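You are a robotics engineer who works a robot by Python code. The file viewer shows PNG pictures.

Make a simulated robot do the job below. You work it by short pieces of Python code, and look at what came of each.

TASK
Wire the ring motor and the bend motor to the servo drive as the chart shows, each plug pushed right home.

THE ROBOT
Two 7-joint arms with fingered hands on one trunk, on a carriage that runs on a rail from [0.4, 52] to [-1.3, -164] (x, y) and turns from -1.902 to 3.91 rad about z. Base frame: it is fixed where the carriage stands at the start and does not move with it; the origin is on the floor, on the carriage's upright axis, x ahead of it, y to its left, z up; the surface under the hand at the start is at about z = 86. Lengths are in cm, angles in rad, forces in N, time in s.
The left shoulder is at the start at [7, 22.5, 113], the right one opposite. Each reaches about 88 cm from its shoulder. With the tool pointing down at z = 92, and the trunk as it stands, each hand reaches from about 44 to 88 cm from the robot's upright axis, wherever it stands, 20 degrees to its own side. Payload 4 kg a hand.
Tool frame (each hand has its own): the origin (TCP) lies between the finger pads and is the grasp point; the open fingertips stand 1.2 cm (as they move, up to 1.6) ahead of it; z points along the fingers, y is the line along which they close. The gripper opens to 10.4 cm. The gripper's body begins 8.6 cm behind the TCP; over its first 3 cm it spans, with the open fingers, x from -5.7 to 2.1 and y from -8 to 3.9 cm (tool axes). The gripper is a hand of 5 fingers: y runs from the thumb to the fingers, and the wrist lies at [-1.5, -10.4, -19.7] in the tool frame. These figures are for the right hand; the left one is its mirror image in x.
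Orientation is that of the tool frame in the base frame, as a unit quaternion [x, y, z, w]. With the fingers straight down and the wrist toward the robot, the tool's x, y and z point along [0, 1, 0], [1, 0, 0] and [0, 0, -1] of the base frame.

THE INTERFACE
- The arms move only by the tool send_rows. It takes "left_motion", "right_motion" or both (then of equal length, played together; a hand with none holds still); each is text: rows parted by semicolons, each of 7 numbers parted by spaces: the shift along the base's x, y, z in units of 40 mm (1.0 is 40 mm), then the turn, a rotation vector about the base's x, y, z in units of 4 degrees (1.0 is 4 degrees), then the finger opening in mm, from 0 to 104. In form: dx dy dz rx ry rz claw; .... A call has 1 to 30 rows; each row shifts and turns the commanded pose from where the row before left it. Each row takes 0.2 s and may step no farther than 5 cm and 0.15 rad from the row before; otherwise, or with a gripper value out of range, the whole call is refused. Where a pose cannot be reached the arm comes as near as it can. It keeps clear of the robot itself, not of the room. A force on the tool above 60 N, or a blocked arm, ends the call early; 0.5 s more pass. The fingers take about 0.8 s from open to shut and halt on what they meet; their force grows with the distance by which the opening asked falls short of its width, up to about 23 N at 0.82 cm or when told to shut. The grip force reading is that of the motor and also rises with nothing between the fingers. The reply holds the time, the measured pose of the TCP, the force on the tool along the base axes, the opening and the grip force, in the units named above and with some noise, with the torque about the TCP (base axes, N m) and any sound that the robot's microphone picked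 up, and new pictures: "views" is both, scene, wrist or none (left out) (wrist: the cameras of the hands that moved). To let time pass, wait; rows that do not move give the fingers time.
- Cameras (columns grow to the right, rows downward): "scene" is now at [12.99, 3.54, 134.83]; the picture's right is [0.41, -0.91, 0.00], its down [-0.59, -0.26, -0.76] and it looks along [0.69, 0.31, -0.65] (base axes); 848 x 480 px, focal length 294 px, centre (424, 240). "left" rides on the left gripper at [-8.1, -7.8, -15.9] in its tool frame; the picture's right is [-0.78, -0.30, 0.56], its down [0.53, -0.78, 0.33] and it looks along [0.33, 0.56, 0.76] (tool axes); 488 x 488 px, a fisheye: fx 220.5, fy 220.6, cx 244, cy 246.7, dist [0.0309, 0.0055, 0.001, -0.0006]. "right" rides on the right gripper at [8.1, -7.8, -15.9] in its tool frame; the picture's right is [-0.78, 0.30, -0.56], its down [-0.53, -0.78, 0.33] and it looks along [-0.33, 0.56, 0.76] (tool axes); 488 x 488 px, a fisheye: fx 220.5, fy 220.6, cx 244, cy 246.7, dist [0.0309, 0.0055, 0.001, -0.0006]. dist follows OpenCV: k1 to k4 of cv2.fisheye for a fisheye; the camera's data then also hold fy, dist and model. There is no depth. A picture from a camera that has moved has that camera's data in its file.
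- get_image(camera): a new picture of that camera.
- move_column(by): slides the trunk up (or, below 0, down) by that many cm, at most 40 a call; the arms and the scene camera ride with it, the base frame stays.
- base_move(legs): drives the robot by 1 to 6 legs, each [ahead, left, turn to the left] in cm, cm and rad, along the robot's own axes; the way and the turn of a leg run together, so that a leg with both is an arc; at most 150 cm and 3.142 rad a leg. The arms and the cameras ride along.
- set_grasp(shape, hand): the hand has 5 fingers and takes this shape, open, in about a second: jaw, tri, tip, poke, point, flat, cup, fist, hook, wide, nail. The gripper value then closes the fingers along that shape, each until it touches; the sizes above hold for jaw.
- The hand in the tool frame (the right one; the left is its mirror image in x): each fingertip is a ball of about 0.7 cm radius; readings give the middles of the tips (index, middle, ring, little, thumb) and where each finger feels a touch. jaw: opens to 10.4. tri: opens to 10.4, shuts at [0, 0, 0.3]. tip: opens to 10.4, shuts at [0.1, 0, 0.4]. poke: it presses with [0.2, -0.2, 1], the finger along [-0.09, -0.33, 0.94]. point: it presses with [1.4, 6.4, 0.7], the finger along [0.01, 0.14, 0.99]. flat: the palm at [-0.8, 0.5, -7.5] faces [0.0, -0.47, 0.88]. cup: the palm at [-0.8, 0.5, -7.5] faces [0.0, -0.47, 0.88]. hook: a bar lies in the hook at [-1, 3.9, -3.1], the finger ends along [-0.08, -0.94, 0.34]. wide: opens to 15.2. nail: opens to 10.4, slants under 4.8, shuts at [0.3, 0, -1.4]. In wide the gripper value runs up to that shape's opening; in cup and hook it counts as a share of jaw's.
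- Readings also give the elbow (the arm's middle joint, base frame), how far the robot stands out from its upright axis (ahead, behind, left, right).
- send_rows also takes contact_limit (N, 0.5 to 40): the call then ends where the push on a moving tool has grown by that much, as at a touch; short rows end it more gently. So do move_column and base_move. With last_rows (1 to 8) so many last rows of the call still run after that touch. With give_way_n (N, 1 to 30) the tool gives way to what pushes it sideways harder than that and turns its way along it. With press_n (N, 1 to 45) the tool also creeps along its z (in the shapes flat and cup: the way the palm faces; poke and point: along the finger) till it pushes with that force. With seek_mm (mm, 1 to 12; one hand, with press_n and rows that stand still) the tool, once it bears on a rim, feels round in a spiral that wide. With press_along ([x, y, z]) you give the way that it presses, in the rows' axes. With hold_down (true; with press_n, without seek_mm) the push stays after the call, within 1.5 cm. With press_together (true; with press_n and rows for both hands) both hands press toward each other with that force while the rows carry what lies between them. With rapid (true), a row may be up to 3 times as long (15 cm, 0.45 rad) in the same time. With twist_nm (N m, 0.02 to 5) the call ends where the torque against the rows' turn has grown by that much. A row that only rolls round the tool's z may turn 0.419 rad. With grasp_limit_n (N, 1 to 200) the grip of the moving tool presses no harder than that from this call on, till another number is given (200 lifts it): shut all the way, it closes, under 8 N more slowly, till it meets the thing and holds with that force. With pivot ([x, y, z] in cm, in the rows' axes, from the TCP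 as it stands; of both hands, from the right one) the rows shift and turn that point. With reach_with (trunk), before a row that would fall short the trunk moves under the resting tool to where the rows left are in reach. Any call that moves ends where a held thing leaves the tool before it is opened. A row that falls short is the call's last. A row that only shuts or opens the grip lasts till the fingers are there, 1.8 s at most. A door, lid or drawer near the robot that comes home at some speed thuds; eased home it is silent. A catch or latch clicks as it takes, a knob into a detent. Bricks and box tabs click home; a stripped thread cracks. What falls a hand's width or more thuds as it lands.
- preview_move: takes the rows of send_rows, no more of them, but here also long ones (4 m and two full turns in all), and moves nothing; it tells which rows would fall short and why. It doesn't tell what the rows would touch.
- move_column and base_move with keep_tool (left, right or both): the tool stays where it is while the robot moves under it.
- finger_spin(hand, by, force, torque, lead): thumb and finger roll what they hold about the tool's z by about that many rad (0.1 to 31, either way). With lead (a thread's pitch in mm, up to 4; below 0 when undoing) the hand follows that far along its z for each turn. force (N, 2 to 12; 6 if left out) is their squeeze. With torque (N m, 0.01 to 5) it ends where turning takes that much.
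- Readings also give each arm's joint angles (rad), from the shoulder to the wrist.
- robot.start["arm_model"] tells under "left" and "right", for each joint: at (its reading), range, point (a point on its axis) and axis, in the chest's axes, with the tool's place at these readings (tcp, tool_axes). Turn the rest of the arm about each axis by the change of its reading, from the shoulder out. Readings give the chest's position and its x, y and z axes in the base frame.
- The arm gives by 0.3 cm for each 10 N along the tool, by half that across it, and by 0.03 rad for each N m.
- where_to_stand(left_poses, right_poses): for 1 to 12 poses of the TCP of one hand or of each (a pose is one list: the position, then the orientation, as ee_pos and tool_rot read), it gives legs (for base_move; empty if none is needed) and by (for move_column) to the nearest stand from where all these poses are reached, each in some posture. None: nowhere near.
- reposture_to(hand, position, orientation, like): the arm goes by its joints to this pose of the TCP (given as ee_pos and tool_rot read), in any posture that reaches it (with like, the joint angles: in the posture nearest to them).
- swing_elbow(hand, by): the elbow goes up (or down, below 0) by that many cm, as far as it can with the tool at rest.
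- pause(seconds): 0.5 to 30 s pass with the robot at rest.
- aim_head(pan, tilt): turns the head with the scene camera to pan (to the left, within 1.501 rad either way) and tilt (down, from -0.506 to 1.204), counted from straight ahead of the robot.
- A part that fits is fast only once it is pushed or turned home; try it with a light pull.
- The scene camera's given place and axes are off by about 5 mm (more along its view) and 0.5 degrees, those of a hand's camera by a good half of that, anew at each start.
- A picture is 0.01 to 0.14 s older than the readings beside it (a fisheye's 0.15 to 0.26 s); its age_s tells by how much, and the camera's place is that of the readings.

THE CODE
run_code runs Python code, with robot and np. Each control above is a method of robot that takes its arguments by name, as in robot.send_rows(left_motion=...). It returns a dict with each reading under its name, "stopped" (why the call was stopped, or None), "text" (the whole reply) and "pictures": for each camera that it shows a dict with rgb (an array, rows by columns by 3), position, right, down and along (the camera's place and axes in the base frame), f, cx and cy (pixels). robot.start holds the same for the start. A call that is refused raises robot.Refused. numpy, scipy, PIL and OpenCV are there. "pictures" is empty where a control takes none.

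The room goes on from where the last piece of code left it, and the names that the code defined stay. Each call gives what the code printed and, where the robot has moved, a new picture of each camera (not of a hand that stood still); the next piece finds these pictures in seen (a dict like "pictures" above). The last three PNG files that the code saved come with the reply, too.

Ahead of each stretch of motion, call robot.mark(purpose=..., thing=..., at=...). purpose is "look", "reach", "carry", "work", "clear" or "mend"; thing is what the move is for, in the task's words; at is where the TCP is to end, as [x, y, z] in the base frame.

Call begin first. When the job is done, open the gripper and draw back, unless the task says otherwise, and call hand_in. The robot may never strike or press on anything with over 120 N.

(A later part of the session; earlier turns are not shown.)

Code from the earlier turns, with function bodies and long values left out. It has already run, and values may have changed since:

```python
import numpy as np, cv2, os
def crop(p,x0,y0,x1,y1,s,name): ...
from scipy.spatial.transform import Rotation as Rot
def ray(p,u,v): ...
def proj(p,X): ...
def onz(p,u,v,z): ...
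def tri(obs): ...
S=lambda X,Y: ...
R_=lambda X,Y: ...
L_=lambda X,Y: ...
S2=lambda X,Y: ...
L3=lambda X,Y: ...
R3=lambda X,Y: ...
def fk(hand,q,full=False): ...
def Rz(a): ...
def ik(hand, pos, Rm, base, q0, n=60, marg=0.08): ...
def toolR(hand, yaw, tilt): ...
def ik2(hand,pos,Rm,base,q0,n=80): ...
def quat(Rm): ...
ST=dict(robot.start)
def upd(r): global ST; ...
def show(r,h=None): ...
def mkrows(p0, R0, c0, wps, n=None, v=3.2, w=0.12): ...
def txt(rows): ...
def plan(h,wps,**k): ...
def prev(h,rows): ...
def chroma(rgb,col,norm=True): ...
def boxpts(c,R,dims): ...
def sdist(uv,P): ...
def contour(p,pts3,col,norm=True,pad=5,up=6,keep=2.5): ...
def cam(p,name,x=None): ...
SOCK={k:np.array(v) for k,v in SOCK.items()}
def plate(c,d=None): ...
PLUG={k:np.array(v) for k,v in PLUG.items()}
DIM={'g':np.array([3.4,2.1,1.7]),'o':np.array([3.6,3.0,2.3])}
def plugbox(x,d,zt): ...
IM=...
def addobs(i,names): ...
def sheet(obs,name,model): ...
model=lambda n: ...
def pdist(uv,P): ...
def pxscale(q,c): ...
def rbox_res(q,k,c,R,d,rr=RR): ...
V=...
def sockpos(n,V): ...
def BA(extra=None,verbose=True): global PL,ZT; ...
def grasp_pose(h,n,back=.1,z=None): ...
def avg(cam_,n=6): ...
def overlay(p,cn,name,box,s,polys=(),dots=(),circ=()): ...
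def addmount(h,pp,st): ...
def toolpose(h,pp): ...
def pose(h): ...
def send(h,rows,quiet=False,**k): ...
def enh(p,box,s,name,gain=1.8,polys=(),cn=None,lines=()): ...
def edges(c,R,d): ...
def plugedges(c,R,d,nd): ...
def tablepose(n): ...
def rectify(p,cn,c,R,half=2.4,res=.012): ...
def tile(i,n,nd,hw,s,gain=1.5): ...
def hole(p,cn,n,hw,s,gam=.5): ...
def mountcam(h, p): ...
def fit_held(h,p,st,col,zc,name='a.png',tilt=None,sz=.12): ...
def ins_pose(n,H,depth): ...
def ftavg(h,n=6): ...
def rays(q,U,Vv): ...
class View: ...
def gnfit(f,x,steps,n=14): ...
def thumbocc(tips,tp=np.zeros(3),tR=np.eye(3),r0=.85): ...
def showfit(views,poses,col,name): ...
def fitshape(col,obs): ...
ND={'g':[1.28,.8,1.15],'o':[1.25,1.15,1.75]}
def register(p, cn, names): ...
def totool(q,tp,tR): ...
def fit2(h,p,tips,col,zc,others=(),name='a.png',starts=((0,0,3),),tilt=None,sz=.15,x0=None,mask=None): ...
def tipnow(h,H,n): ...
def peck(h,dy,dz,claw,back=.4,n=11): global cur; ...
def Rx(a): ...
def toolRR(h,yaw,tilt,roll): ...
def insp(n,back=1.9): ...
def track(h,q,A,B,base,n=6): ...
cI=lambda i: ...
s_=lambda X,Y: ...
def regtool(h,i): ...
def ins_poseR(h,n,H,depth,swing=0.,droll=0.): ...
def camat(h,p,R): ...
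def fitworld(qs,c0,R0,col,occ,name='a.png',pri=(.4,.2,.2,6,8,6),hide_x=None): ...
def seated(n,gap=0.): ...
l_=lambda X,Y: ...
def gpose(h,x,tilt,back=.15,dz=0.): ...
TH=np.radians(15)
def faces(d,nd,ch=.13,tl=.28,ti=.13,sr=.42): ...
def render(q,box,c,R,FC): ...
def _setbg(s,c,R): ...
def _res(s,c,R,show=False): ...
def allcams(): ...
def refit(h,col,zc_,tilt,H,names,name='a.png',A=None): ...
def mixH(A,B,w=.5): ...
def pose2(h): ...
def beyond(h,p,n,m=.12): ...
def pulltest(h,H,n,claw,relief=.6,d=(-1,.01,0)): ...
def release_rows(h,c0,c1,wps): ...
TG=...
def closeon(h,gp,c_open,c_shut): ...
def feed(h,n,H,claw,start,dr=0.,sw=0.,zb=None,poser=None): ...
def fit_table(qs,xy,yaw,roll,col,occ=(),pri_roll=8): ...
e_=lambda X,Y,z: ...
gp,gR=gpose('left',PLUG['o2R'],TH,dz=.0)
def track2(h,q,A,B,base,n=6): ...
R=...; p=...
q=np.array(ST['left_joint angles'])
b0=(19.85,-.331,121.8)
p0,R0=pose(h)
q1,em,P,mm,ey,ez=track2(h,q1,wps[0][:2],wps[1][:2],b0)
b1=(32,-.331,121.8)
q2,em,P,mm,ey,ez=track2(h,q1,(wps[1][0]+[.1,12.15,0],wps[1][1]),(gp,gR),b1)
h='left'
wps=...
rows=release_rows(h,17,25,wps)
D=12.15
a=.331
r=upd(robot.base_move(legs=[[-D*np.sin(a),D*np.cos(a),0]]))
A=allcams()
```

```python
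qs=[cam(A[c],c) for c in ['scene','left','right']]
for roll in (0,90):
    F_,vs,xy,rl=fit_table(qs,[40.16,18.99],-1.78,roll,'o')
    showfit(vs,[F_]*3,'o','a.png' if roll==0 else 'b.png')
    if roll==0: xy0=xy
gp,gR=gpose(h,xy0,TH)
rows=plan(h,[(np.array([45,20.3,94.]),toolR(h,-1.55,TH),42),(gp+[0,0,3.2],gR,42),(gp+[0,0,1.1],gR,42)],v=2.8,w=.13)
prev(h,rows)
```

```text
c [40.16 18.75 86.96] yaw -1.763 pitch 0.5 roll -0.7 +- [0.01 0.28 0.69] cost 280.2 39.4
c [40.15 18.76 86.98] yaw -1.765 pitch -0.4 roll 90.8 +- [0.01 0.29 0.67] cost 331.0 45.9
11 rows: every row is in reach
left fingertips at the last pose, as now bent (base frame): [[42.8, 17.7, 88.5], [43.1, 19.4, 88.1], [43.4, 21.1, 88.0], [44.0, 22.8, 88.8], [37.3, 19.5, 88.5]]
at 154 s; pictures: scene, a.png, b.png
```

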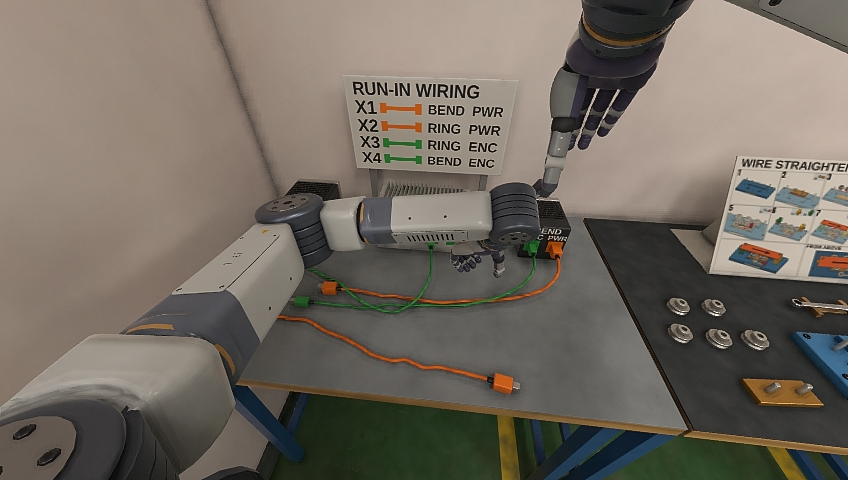

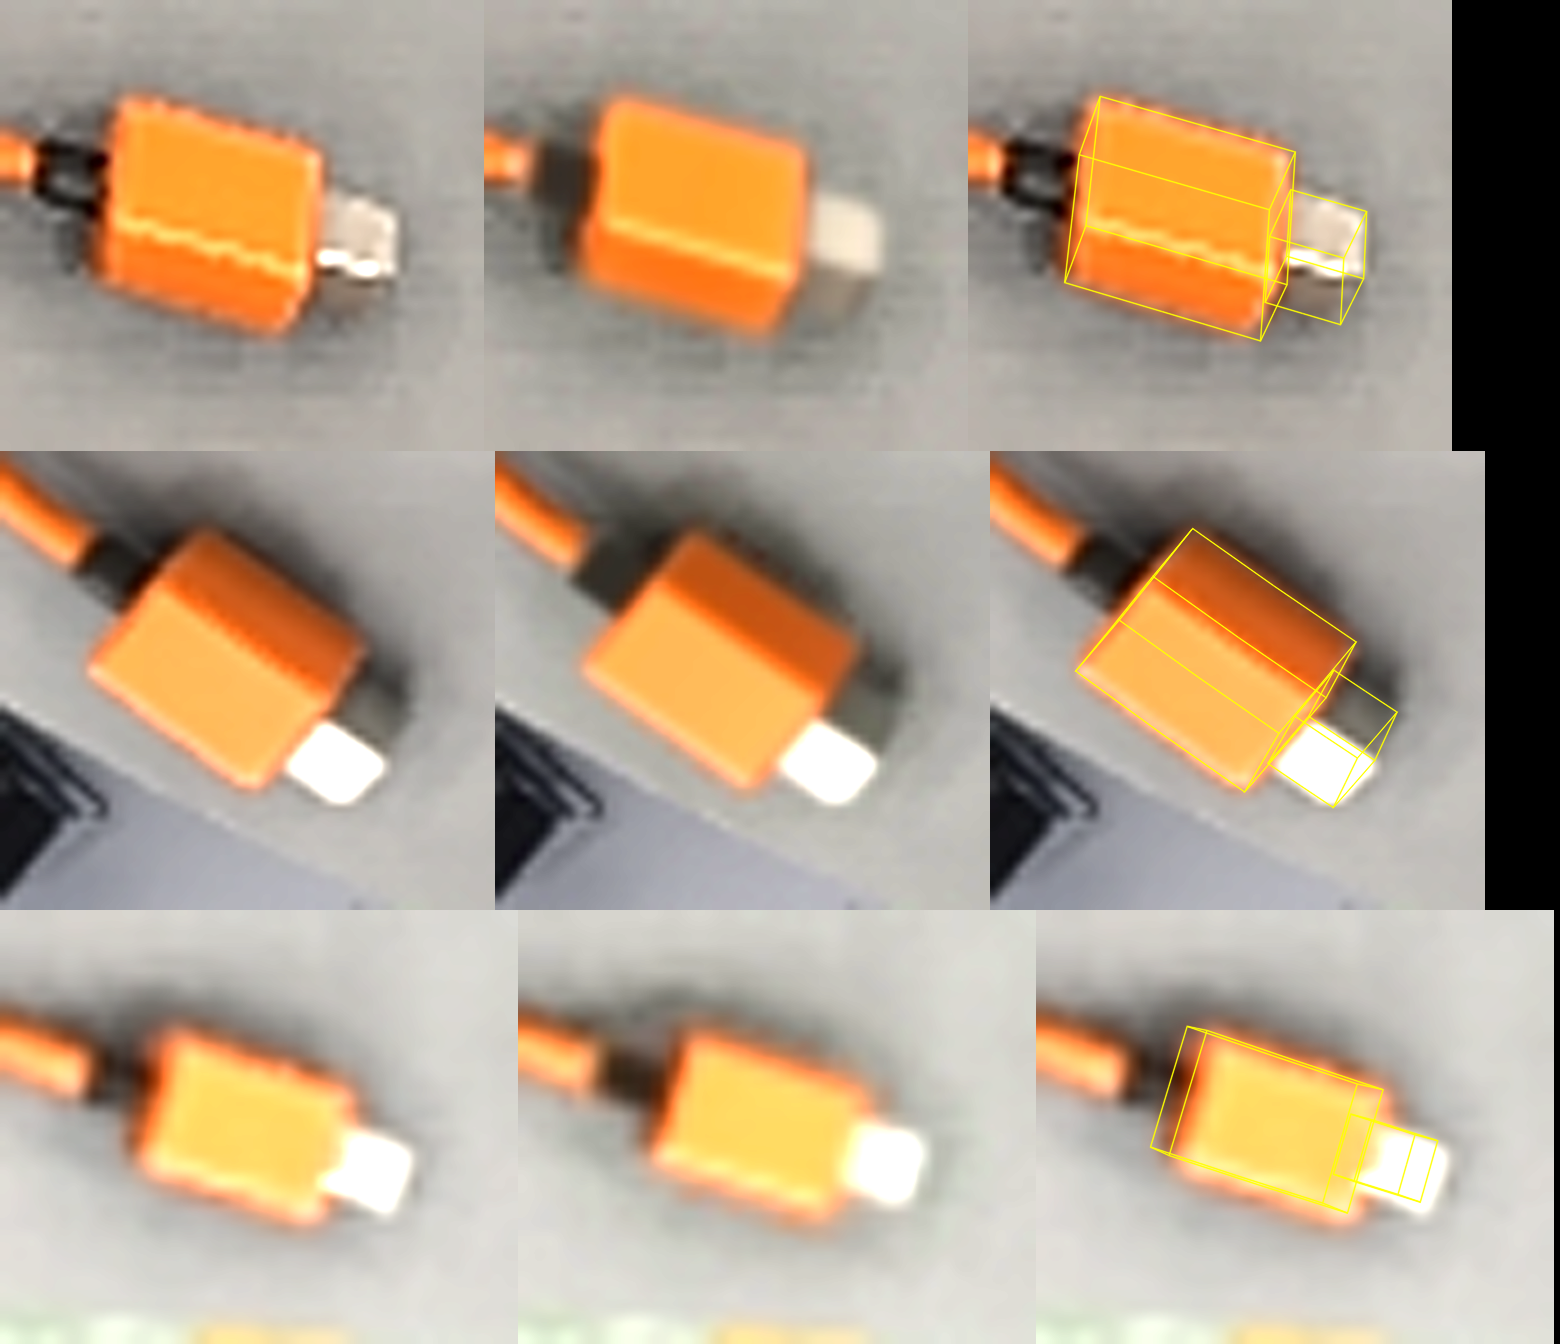

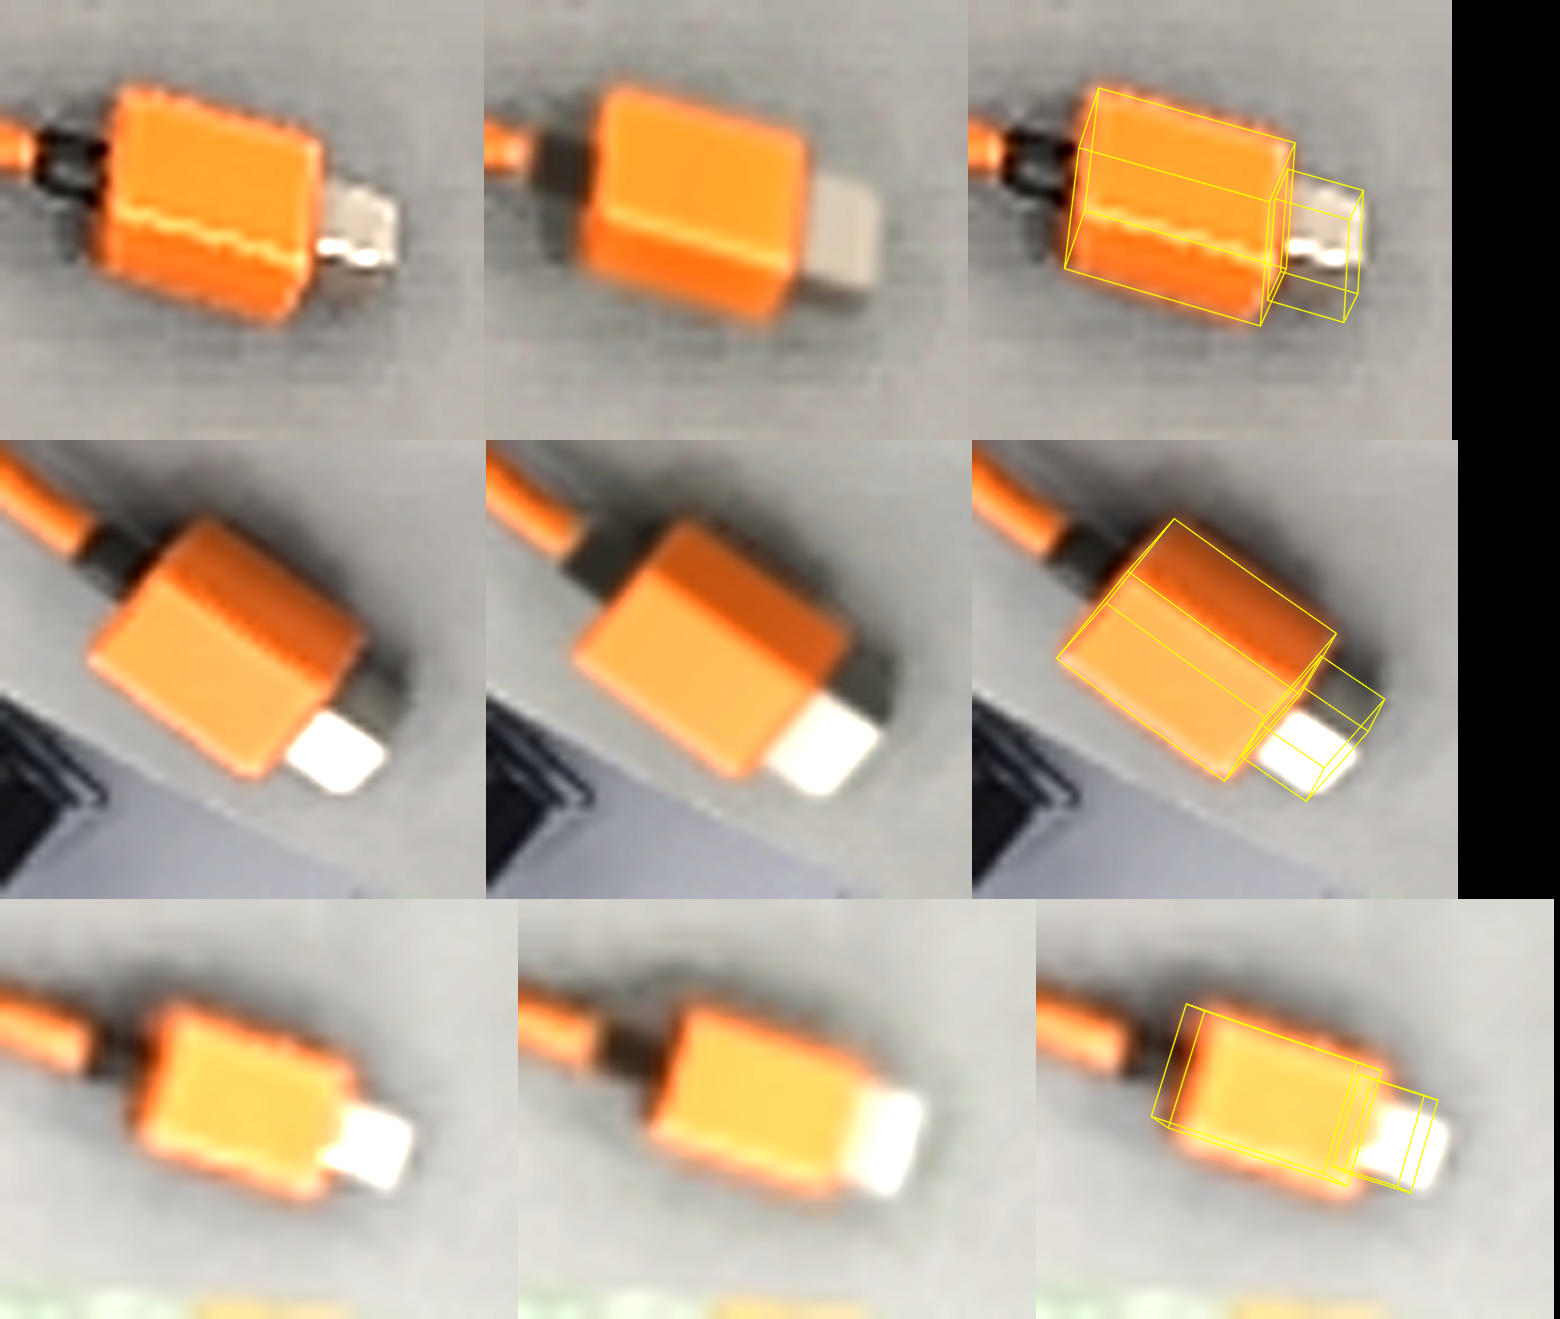

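```python
r=send(h,rows)
A=allcams()
tp,tR=pose2(h);tips=np.array(ST['left_fingertips']);
q=cam(A['left'],'left')
uv=proj(q,[xy0[0],xy0[1],87]);print(uv)
u,v=uv.astype(int)
enh(A['left'],(u-60,v-60,u+60,v+60),7,'a.png',gain=1.5,cn='left',lines=plugedges(np.array([xy0[0],xy0[1],87.03]),Rz(xy0[2]),DIM['o']-.06,ND['o']))
uv=proj(cam(A['scene'],'scene'),[xy0[0],xy0[1],87]);u,v=uv.astype(int)
enh(A['scene'],(u-50,v-50,u+50,v+50),8,'b.png',gain=1.5,cn='scene',lines=plugedges(np.array([xy0[0],xy0[1],87.03]),Rz(xy0[2]),DIM['o']-.06,ND['o']))
print(gp)
```

```text
t 156.4 stopped: None | base [0.39, 32.07, -0.321] chest [0.23, 32.46, 122.17]
left pos [40.06, 19.04, 88.67] rot [0.765, 0.631, -0.098, 0.082] F [0.0, 0.3, 0.3] T [-0.01, -0.03, 0.0] w 4.13 g 0.0
   q [1.194, 0.483, -1.747, 2.22, 0.401, -1.532, 2.042] elb [45.73, 55.45, 110.59] tips [[-0.61, 2.75, 0.45], [1.06, 2.78, 0.38], [2.76, 2.83, 0.0], [4.33, 2.99, -1.23], [-0.05, -2.89, 0.31]]
   extra {"left joints allow a turn about the tool's z of": [4.363, -1.222]}
   fine [40.06 19.07 88.73]
[252.5  290.16]
[40.18 18.9  87.57]
at 156 s; pictures: scene, left, a.png, b.png
```

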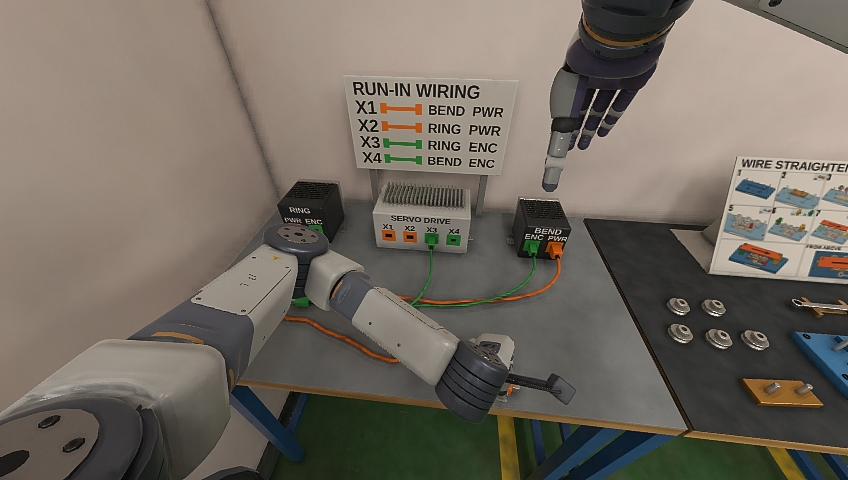

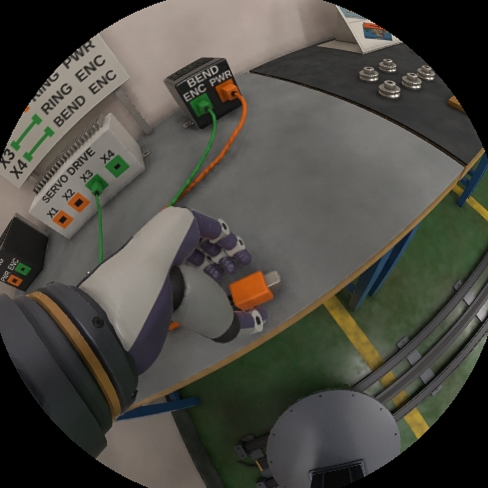

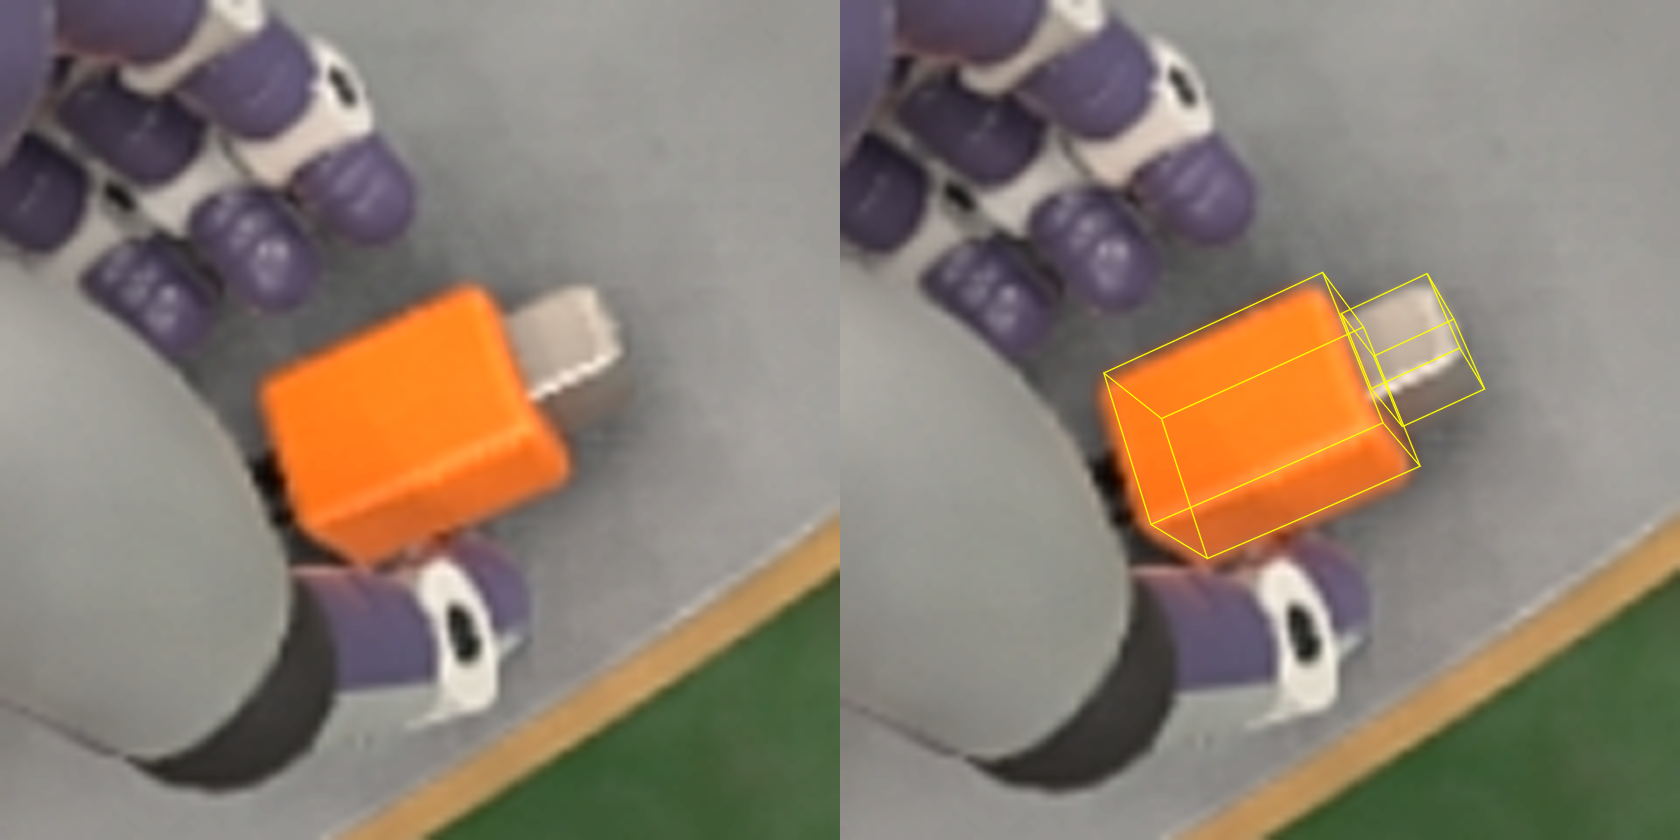

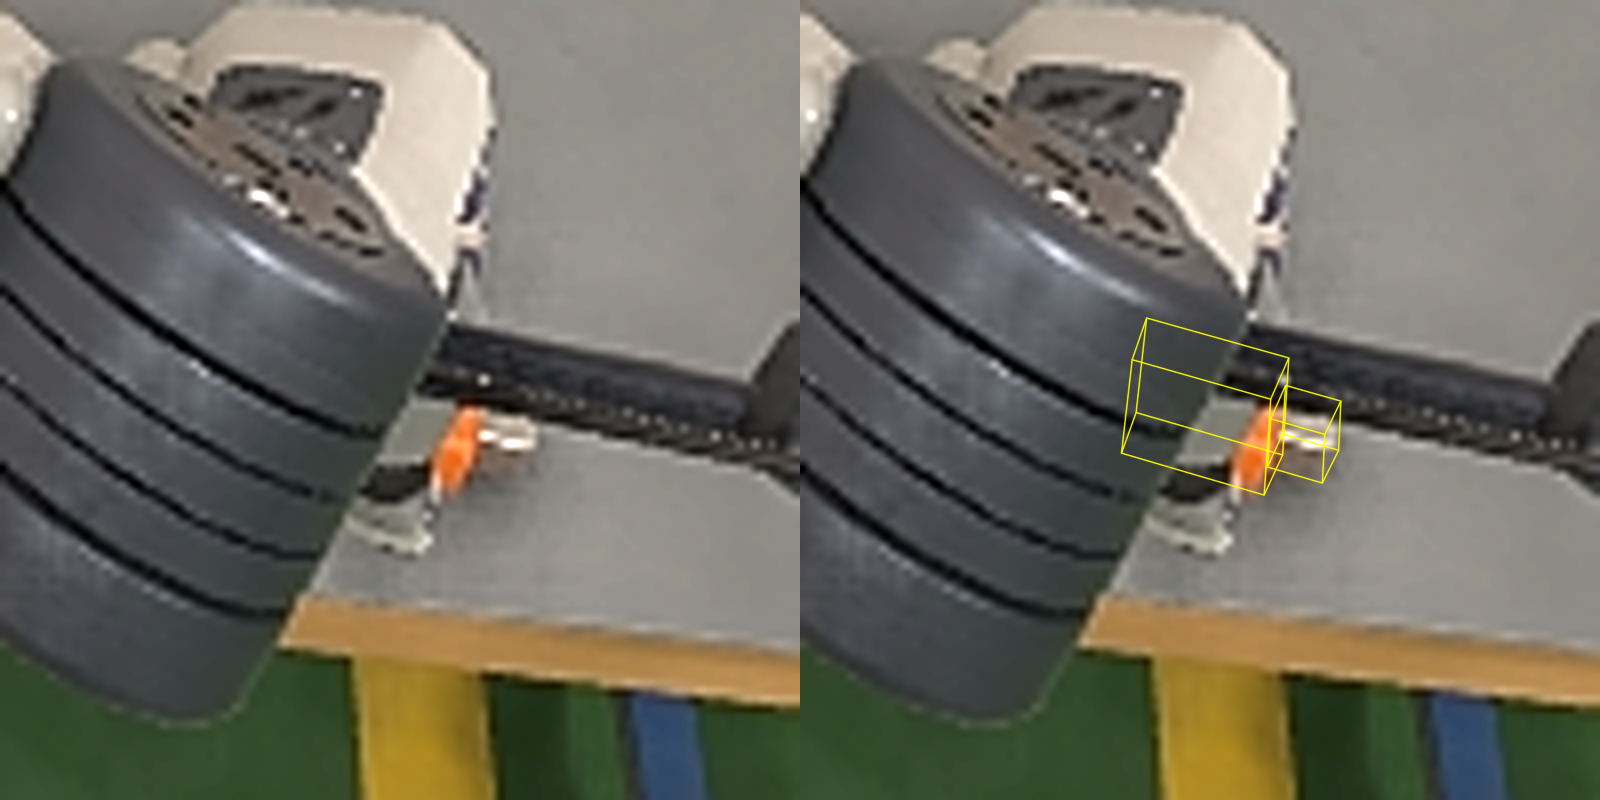

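```python
F_,vs,xy,rl=fit_table([cam(A['left'],'left')],xy0[:2],xy0[2],0,'o',pri_roll=1)
gp,gR=gpose(h,xy,TH);print(gp)
assert np.linalg.norm(xy[:2]-xy0[:2])<.4
zg=closeon(h,gp,42,11);print('zg',zg)
p,R=pose(h)
vp=np.array([68.5,SOCK['X2'][1]+.75,92.]);vR=toolRR(h,0,TH,np.radians(86))
wps=[(p+[.2,-.3,3.0],R,9),(np.array([45.5,15.5,95.5]),toolRR(h,-1.3,TH,0),9),(np.array([57,21,97.5]),toolRR(h,-.5,TH,np.radians(22)),9),(np.array([64.5,34,95.5]),toolRR(h,-.08,TH,np.radians(62)),9),(vp,vR,9)]
rows=plan(h,wps,v=3.0,w=.125);prev(h,rows)
print(camat(h,vp,vR))
```

```text
c [39.99 18.9  87.21] yaw -1.764 pitch 1.9 roll -0.3 +- [0.02 0.28 0.41] cost 233.8 37.3
[40.02 19.05 87.57]
t 158.7 stopped: None | base [0.39, 32.07, -0.321] chest [0.23, 32.47, 122.17]
left pos [40.2, 19.06, 87.66] rot [0.764, 0.632, -0.098, 0.083] F [-0.3, -0.1, 0.3] T [-0.01, -0.02, 0.0] w 2.15 g 22.7
   q [1.175, 0.483, -1.759, 2.203, 0.375, -1.518, 2.044] elb [45.42, 55.51, 109.92] tips [[-0.51, 1.92, 0.38], [1.07, 1.94, 0.33], [2.82, 1.31, -0.03], [4.24, 1.47, -1.15], [-0.02, -1.42, 0.13]]
   extra {'left_mean force': [0.13, -0.19, 0.16], 'left_touch': [[-0.46, 1.49, 0.37], [1.06, 1.37, 0.38], None, None, [-0.02, -0.96, 0.18]], 'right_mean force': [-0.38, -0.09, -0.26], "left joints allow a turn about the tool's z of": [5.061, -1.222]}
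   fine [40.07 19.   87.68]
zg 87.67126651598234
24 rows: every row is in reach
left fingertips at the last pose, as now bent (base frame): [[69.2, 41.9, 90.0], [67.6, 41.5, 90.0], [65.9, 41.4, 90.6], [64.2, 42.2, 90.4], [68.6, 41.7, 93.3]]
[ 72.21  58.89 101.  ]
at 159 s; pictures: scene, left
```

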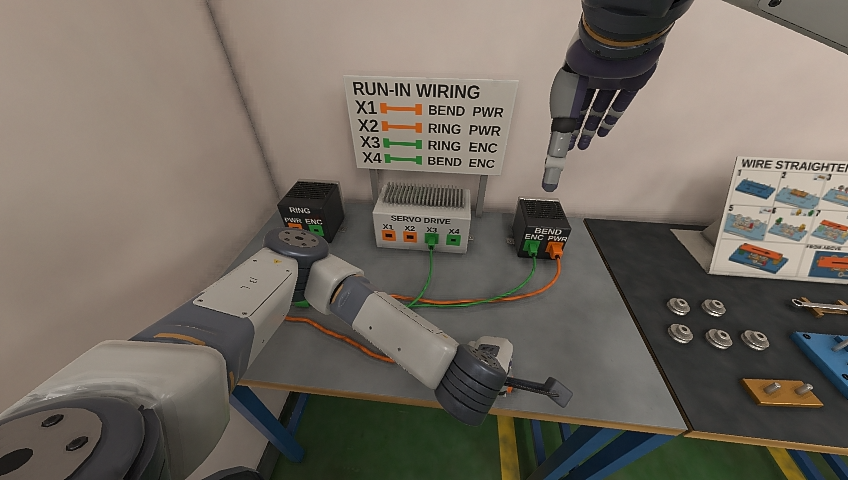

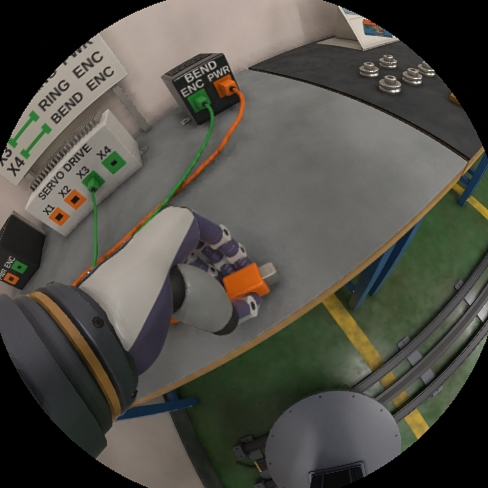

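```python
b1=(32.3,-.321,122.1);q=np.array(ST['left_joint angles']);a_=(p,R);okk=True
for w_ in wps+[(np.array([73.9,42,91.]),vR,9)]:
    q,em,P,mm,ey,ez=track2(h,q,a_,w_[:2],b1);a_=w_[:2];print(q,round(em,3),round(mm,2),P[3],P[5]);okk&=ey<80 and ez>94
assert okk
robot.mark(purpose='carry',thing='orange plug to X2',at=[73.9,41.9,91.])
r=send(h,rows)
A=allcams()
enh(A['scene'],(150,120,650,420),3,'a.png',gain=1.4)
enh(A['left'],(0,0,488,488),2,'b.png',gain=1.5)
```

```text
[ 0.92  0.47 -1.42  2.24  0.32 -1.67  1.76] 0.0 0.28 [ 42.06  56.62 103.5 ] [ 31.17  27.03 109.34]
[ 1.43  0.27 -1.69  2.01  0.75 -1.78  2.4 ] 0.0 0.22 [ 47.51  47.79 117.22] [ 33.69  19.02 114.16]
[ 1.49  0.45 -1.57  1.69  1.18 -1.69  2.75] 0.0 0.24 [ 47.88  53.77 119.6 ] [ 49.96  21.78 118.72]
[ 0.75  0.84 -0.68  1.72  1.21 -1.39  2.6 ] 0.0 0.25 [ 38.09  69.27 105.93] [ 58.89  46.06 113.48]
[ 0.41  0.86 -0.32  1.45  1.59 -1.12  2.13] 0.0 0.47 [ 32.29  72.   102.03] [ 61.95  59.91 103.72]
[ 0.61  0.75 -0.38  1.16  1.58 -1.19  1.99] 0.0 0.82 [ 36.3   67.9  102.31] [ 67.35  59.89 102.72]
t 163.9 stopped: None | base [0.39, 32.07, -0.321] chest [0.24, 32.37, 122.08]
left pos [68.76, 41.99, 91.88] rot [-0.091, 0.725, -0.676, 0.098] F [-0.7, 0.3, -0.3] T [-0.01, 0.01, 0.02] w 2.05 g 23.0
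   q [0.492, 0.969, -0.529, 1.45, 1.737, -0.988, 2.119] elb [33.15, 73.94, 105.29] tips [[-0.53, 1.8, 0.4], [1.08, 1.76, 0.43], [2.77, 1.35, 0.1], [4.24, 1.47, -1.15], [0.03, -1.43, 0.2]]
   extra {'left_touch': [[-0.51, 1.4, 0.31], [1.09, 1.38, 0.42], None, None, [-0.04, -1.05, 0.2]], "left joints allow a turn about the tool's z of": [3.142, -1.396]}
   fine [68.75 42.07 91.8 ]
at 164 s; pictures: scene, left, a.png, b.png
```

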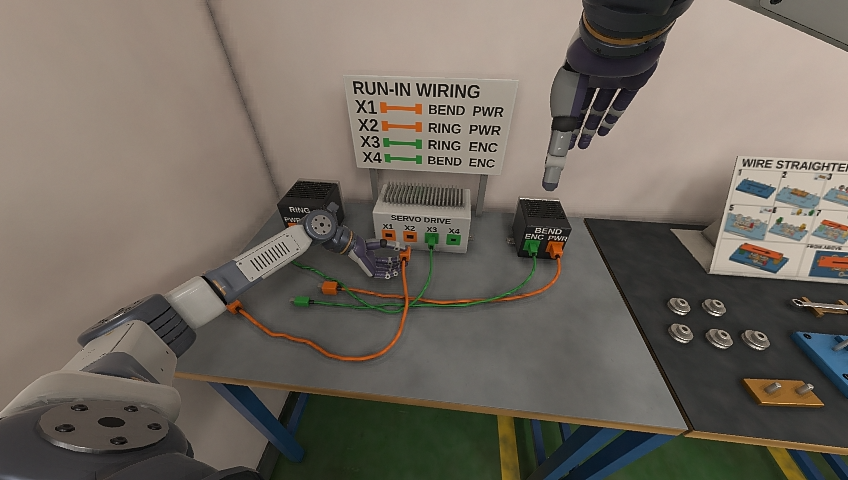

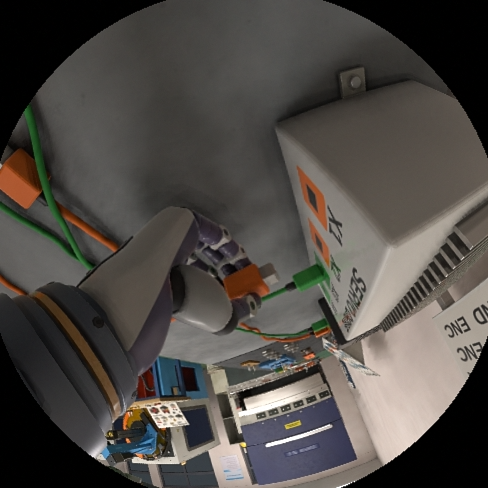

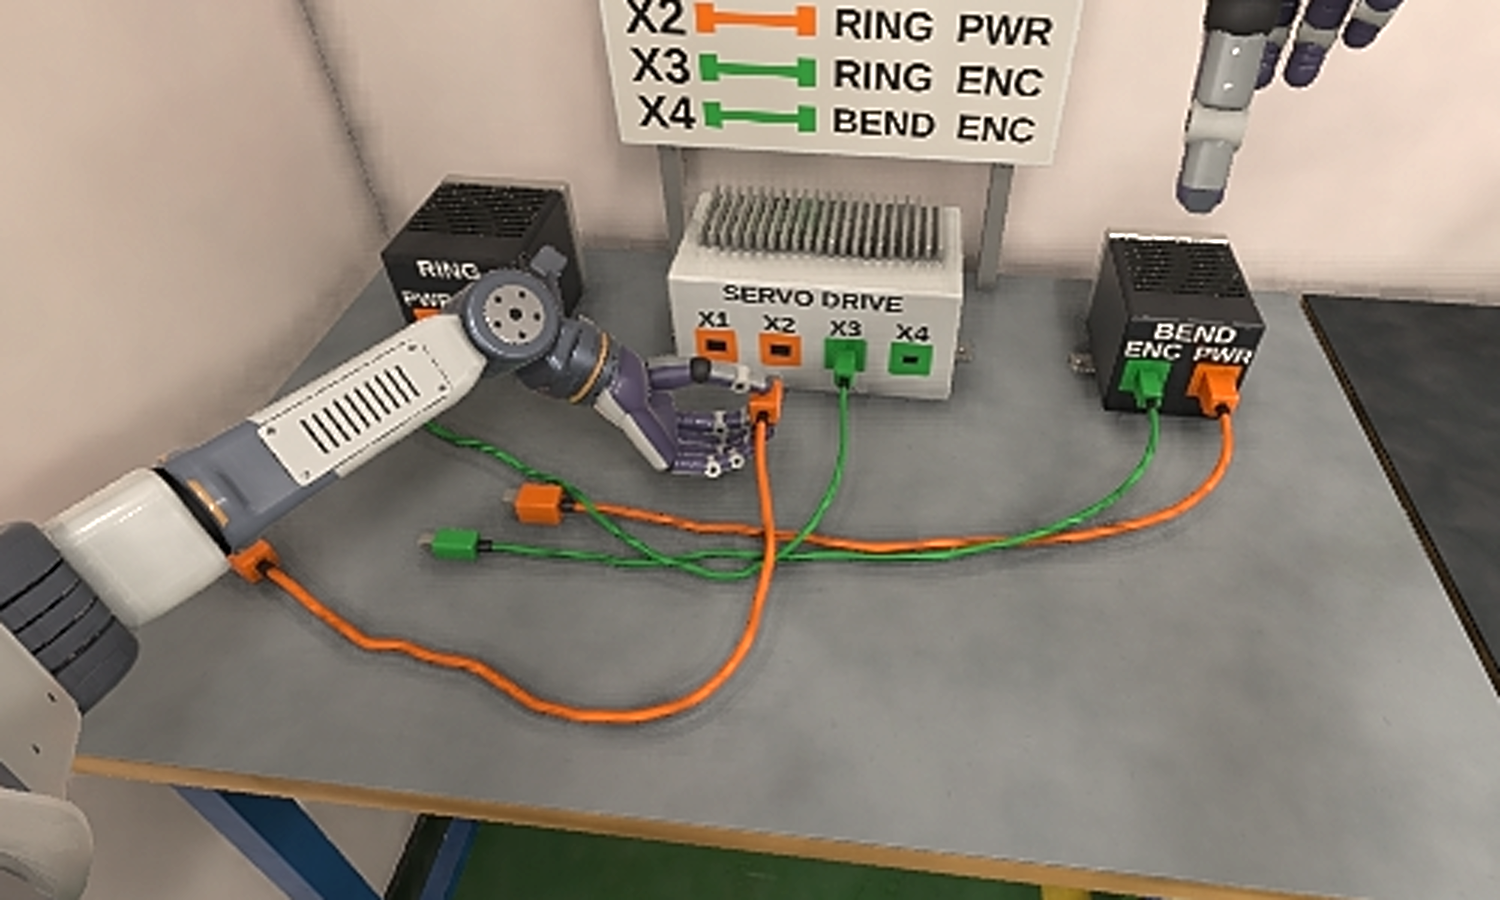

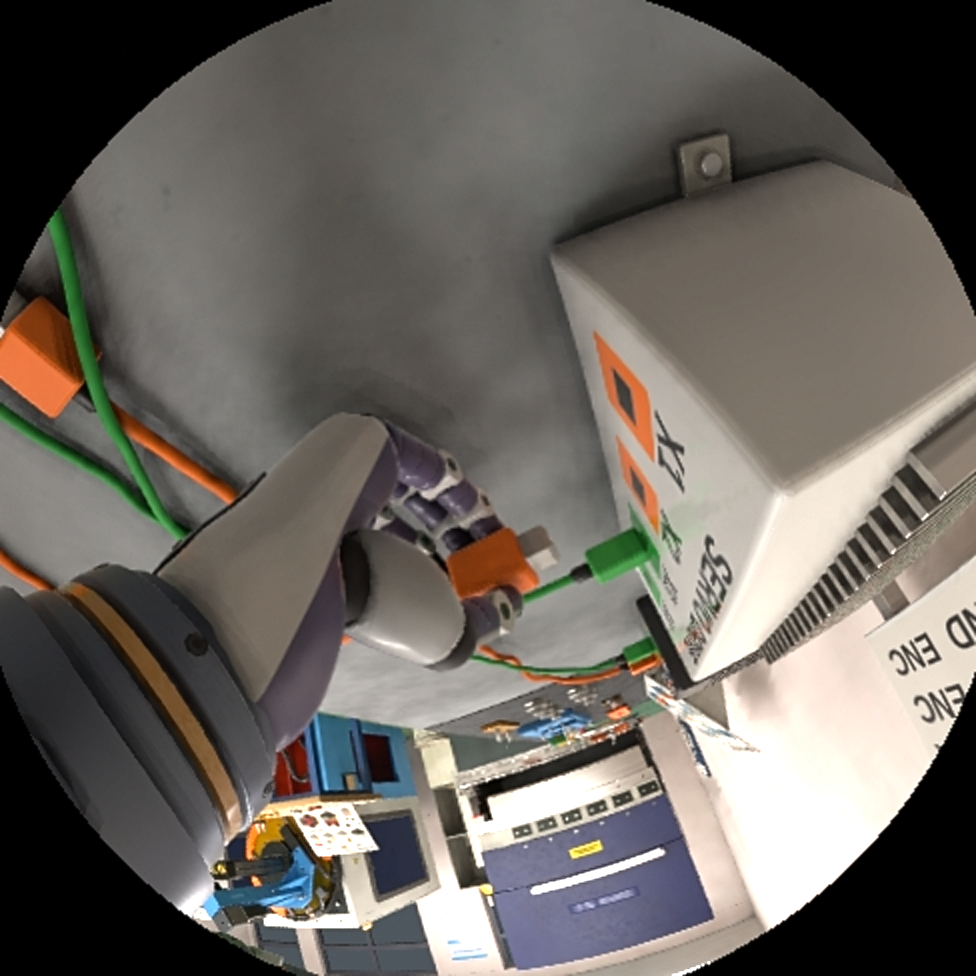

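```python
IM['l13']=('left',A['left']);IM['s13']=('scene',A['scene']);IM['r13']=('right',A['right'])
addobs('l13','X1 X2');addobs('s13','X1 X2 X4');addobs('r13','X1 X2 X4')
S0={k:v.copy() for k,v in SOCK.items()}
BA(verbose=False)
print({k:np.round(SOCK[k]-S0[k],3).tolist() for k in SOCK});print(V['nl13'],V['ns13'],V['nr13'])
H=fit2(h,A['left'],ST['left_fingertips'],'o',zg-85.93-1.11,others=[cI('s13'),cI('r13')],name='a.png',starts=((0,0,3),(3,0,-3)),tilt=TH)
print(regtool(h,'l13')[0],pose(h)[0],ST['left_ee_pos']);print(tipnow(h,H,'X2'))
pe,Re=ins_poseR(h,'X2',H,1.3,0,np.radians(-1.5));print(pe,camat(h,pe,Re))
```

```text
it 6 cost 1410.2156414821036 8090
{'X1': [0.029, 0.008, -0.067], 'X2': [0.029, 0.005, -0.067], 'X3': [0.03, 0.001, -0.067], 'X4': [0.031, -0.003, -0.067], 'BE': [0.008, -0.01, -0.042], 'BP': [0.008, -0.013, -0.042], 'RE': [0.024, 0.009, -0.06], 'RP': [0.025, 0.013, -0.06]}
[ 0.02  0.11  0.01 -0.05 -0.01  0.02] [-0.04 -0.01 -0.    0.01 -0.02 -0.  ] [-0.03  0.   -0.02  0.01 -0.07 -0.02]
x [-0.05  0.12 -0.   -4.23 -0.82  1.15] +- [0.01 0.01 0.01 0.59 0.4  0.36] cost 248.7 centre [ 0.15  0.29 -0.63] tip [ 3.07  0.35 -0.59]
x [-0.05  0.11 -0.   -4.61 -0.88  1.08] +- [0.01 0.01 0.01 0.59 0.39 0.35] cost 249.8 centre [ 0.15  0.29 -0.63] tip [ 3.08  0.34 -0.59]
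[68.71 41.99 91.89] [68.75 42.07 91.8 ] [68.76, 41.99, 91.88]
(array([-4.76,  0.24,  0.57]), array([-90.2 ,   1.07,   1.15]))
[74.82 41.89 91.18] [ 78.73  58.39 100.76]
at 164 s; pictures: a.png
```

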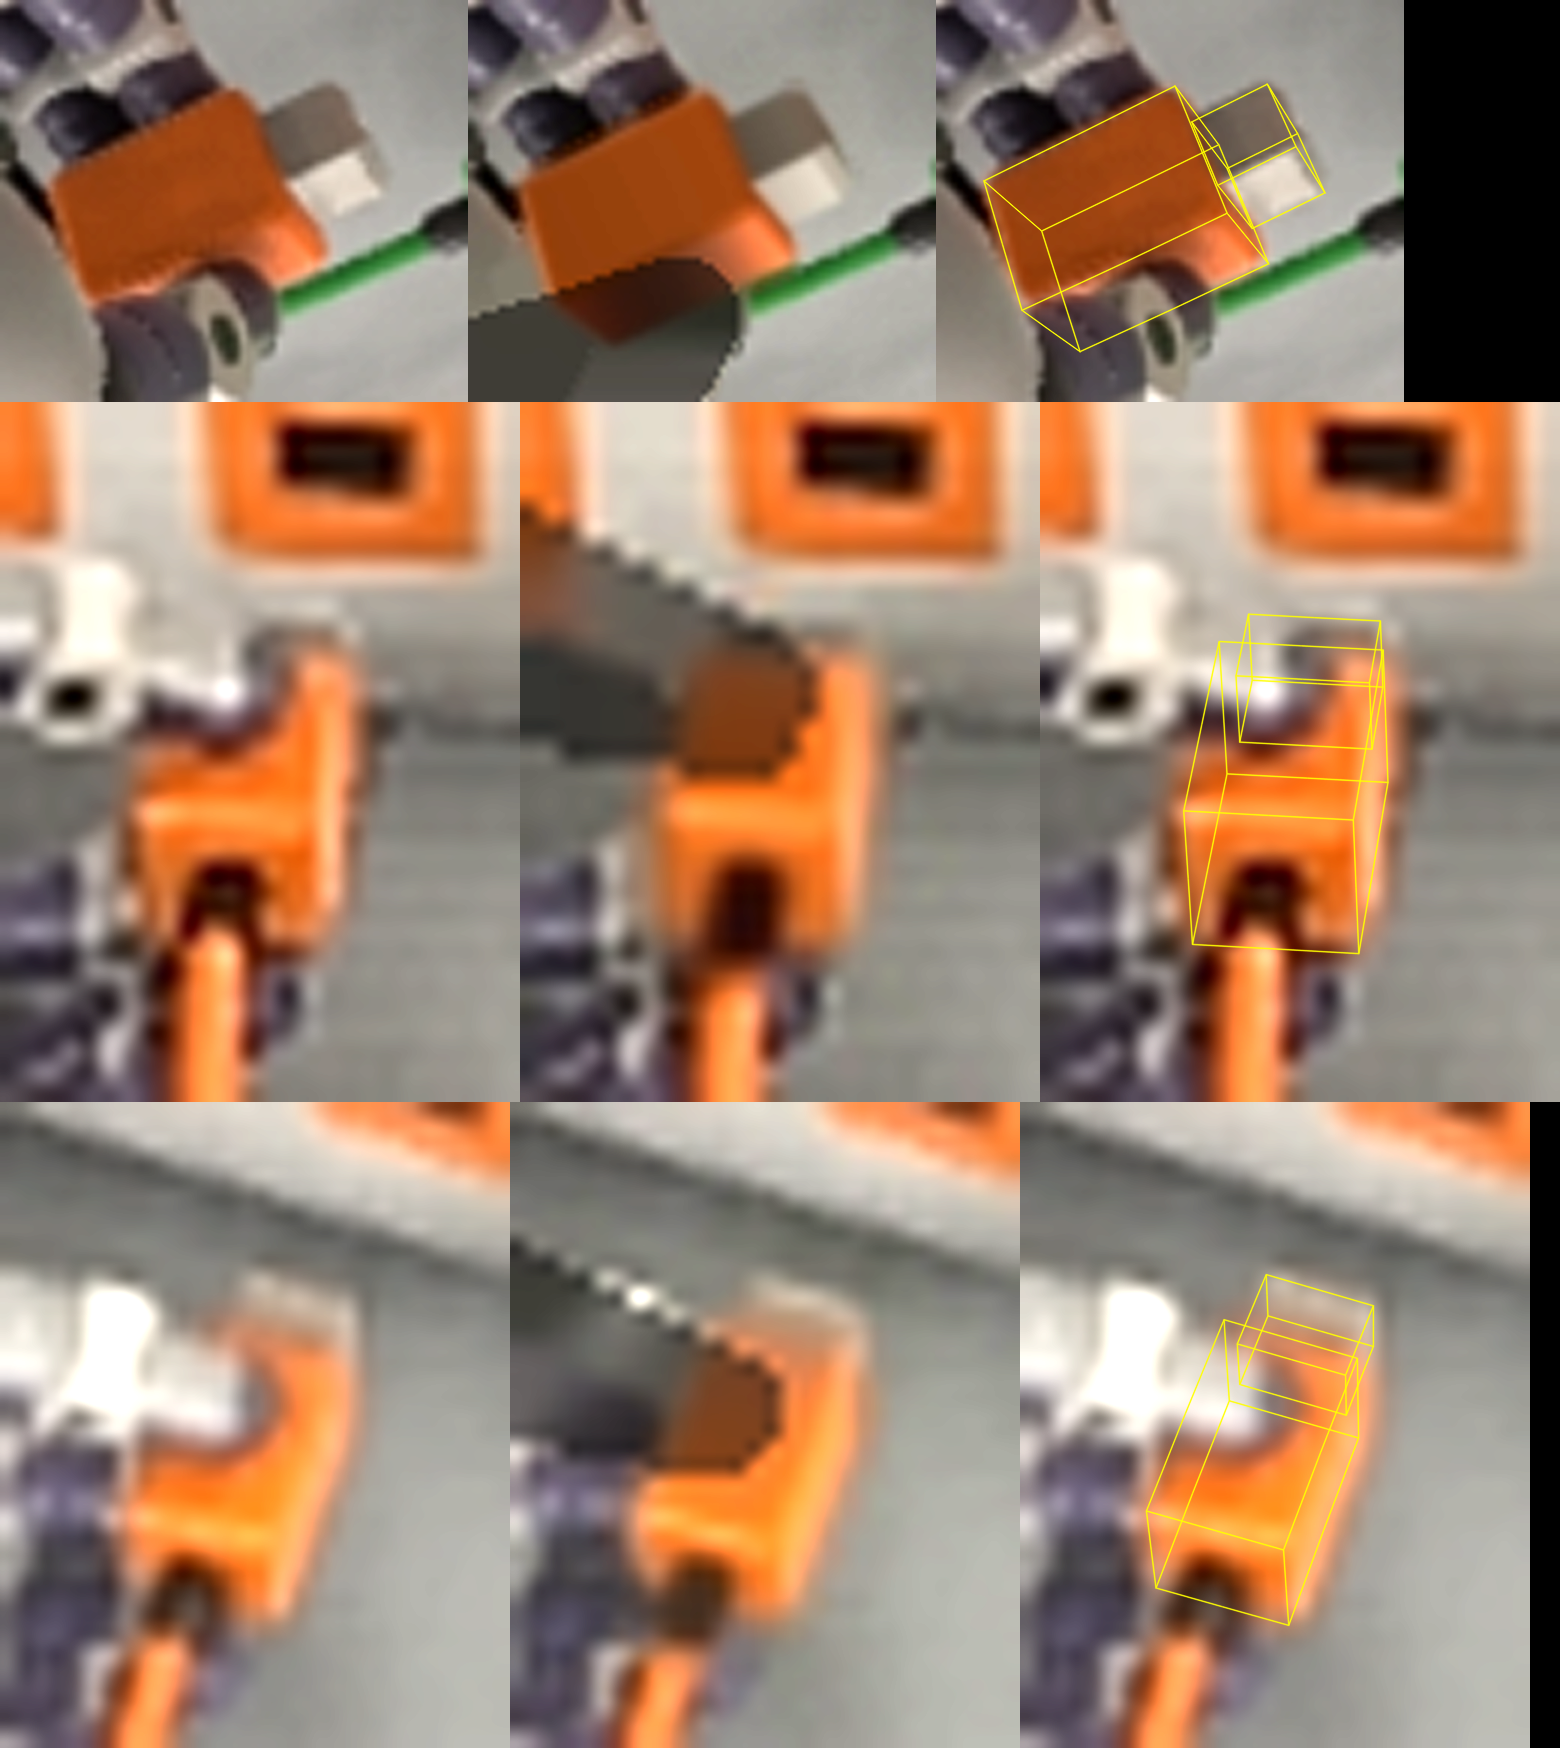

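```python
e=feed(h,'X2',H,9,pose2(h),dr=-1.0,zb=np.array([0,.03,-.02]))
```

```text
before [-0.66  0.05 -0.05] [1.0, -0.6, -0.4] [-0.04, -0.04, 0.03] None
t 167.9 stopped: stopped in row 7 (left hand): the force on the tool changed by as much as was asked; the commanded pose now lies on the row's line, as far along as the tool got | base [0.39, 32.07, -0.321] chest [0.2, 32.37, 122.08]
left pos [73.63, 41.85, 91.12] rot [-0.072, 0.731, -0.672, 0.093] F [-2.3, 0.2, -1.3] T [0.0, -0.01, 0.0] w 1.94 g 23.1
   q [0.667, 0.836, -0.562, 1.171, 1.71, -1.108, 1.962] elb [37.36, 69.78, 104.71] tips [[-0.64, 1.78, 0.44], [1.08, 1.76, 0.43], [2.77, 1.35, 0.1], [4.24, 1.47, -1.15], [-0.06, -1.49, 0.15]]
   extra {'left_touch': [[-0.59, 1.49, 0.45], [1.17, 1.23, 0.45], None, None, [0.09, -1.03, 0.22]], "left joints allow a turn about the tool's z of": [1.222, -0.873], 'stopped in row 7 (left hand)': "the force on the tool changed by as much as was asked; the commanded pose now lies on the row's line, as far along as the tool got"}
   fine [73.54 41.74 91.27]
after [ 0.06 -0.14  0.02]
at 168 s; pictures: scene, left
```

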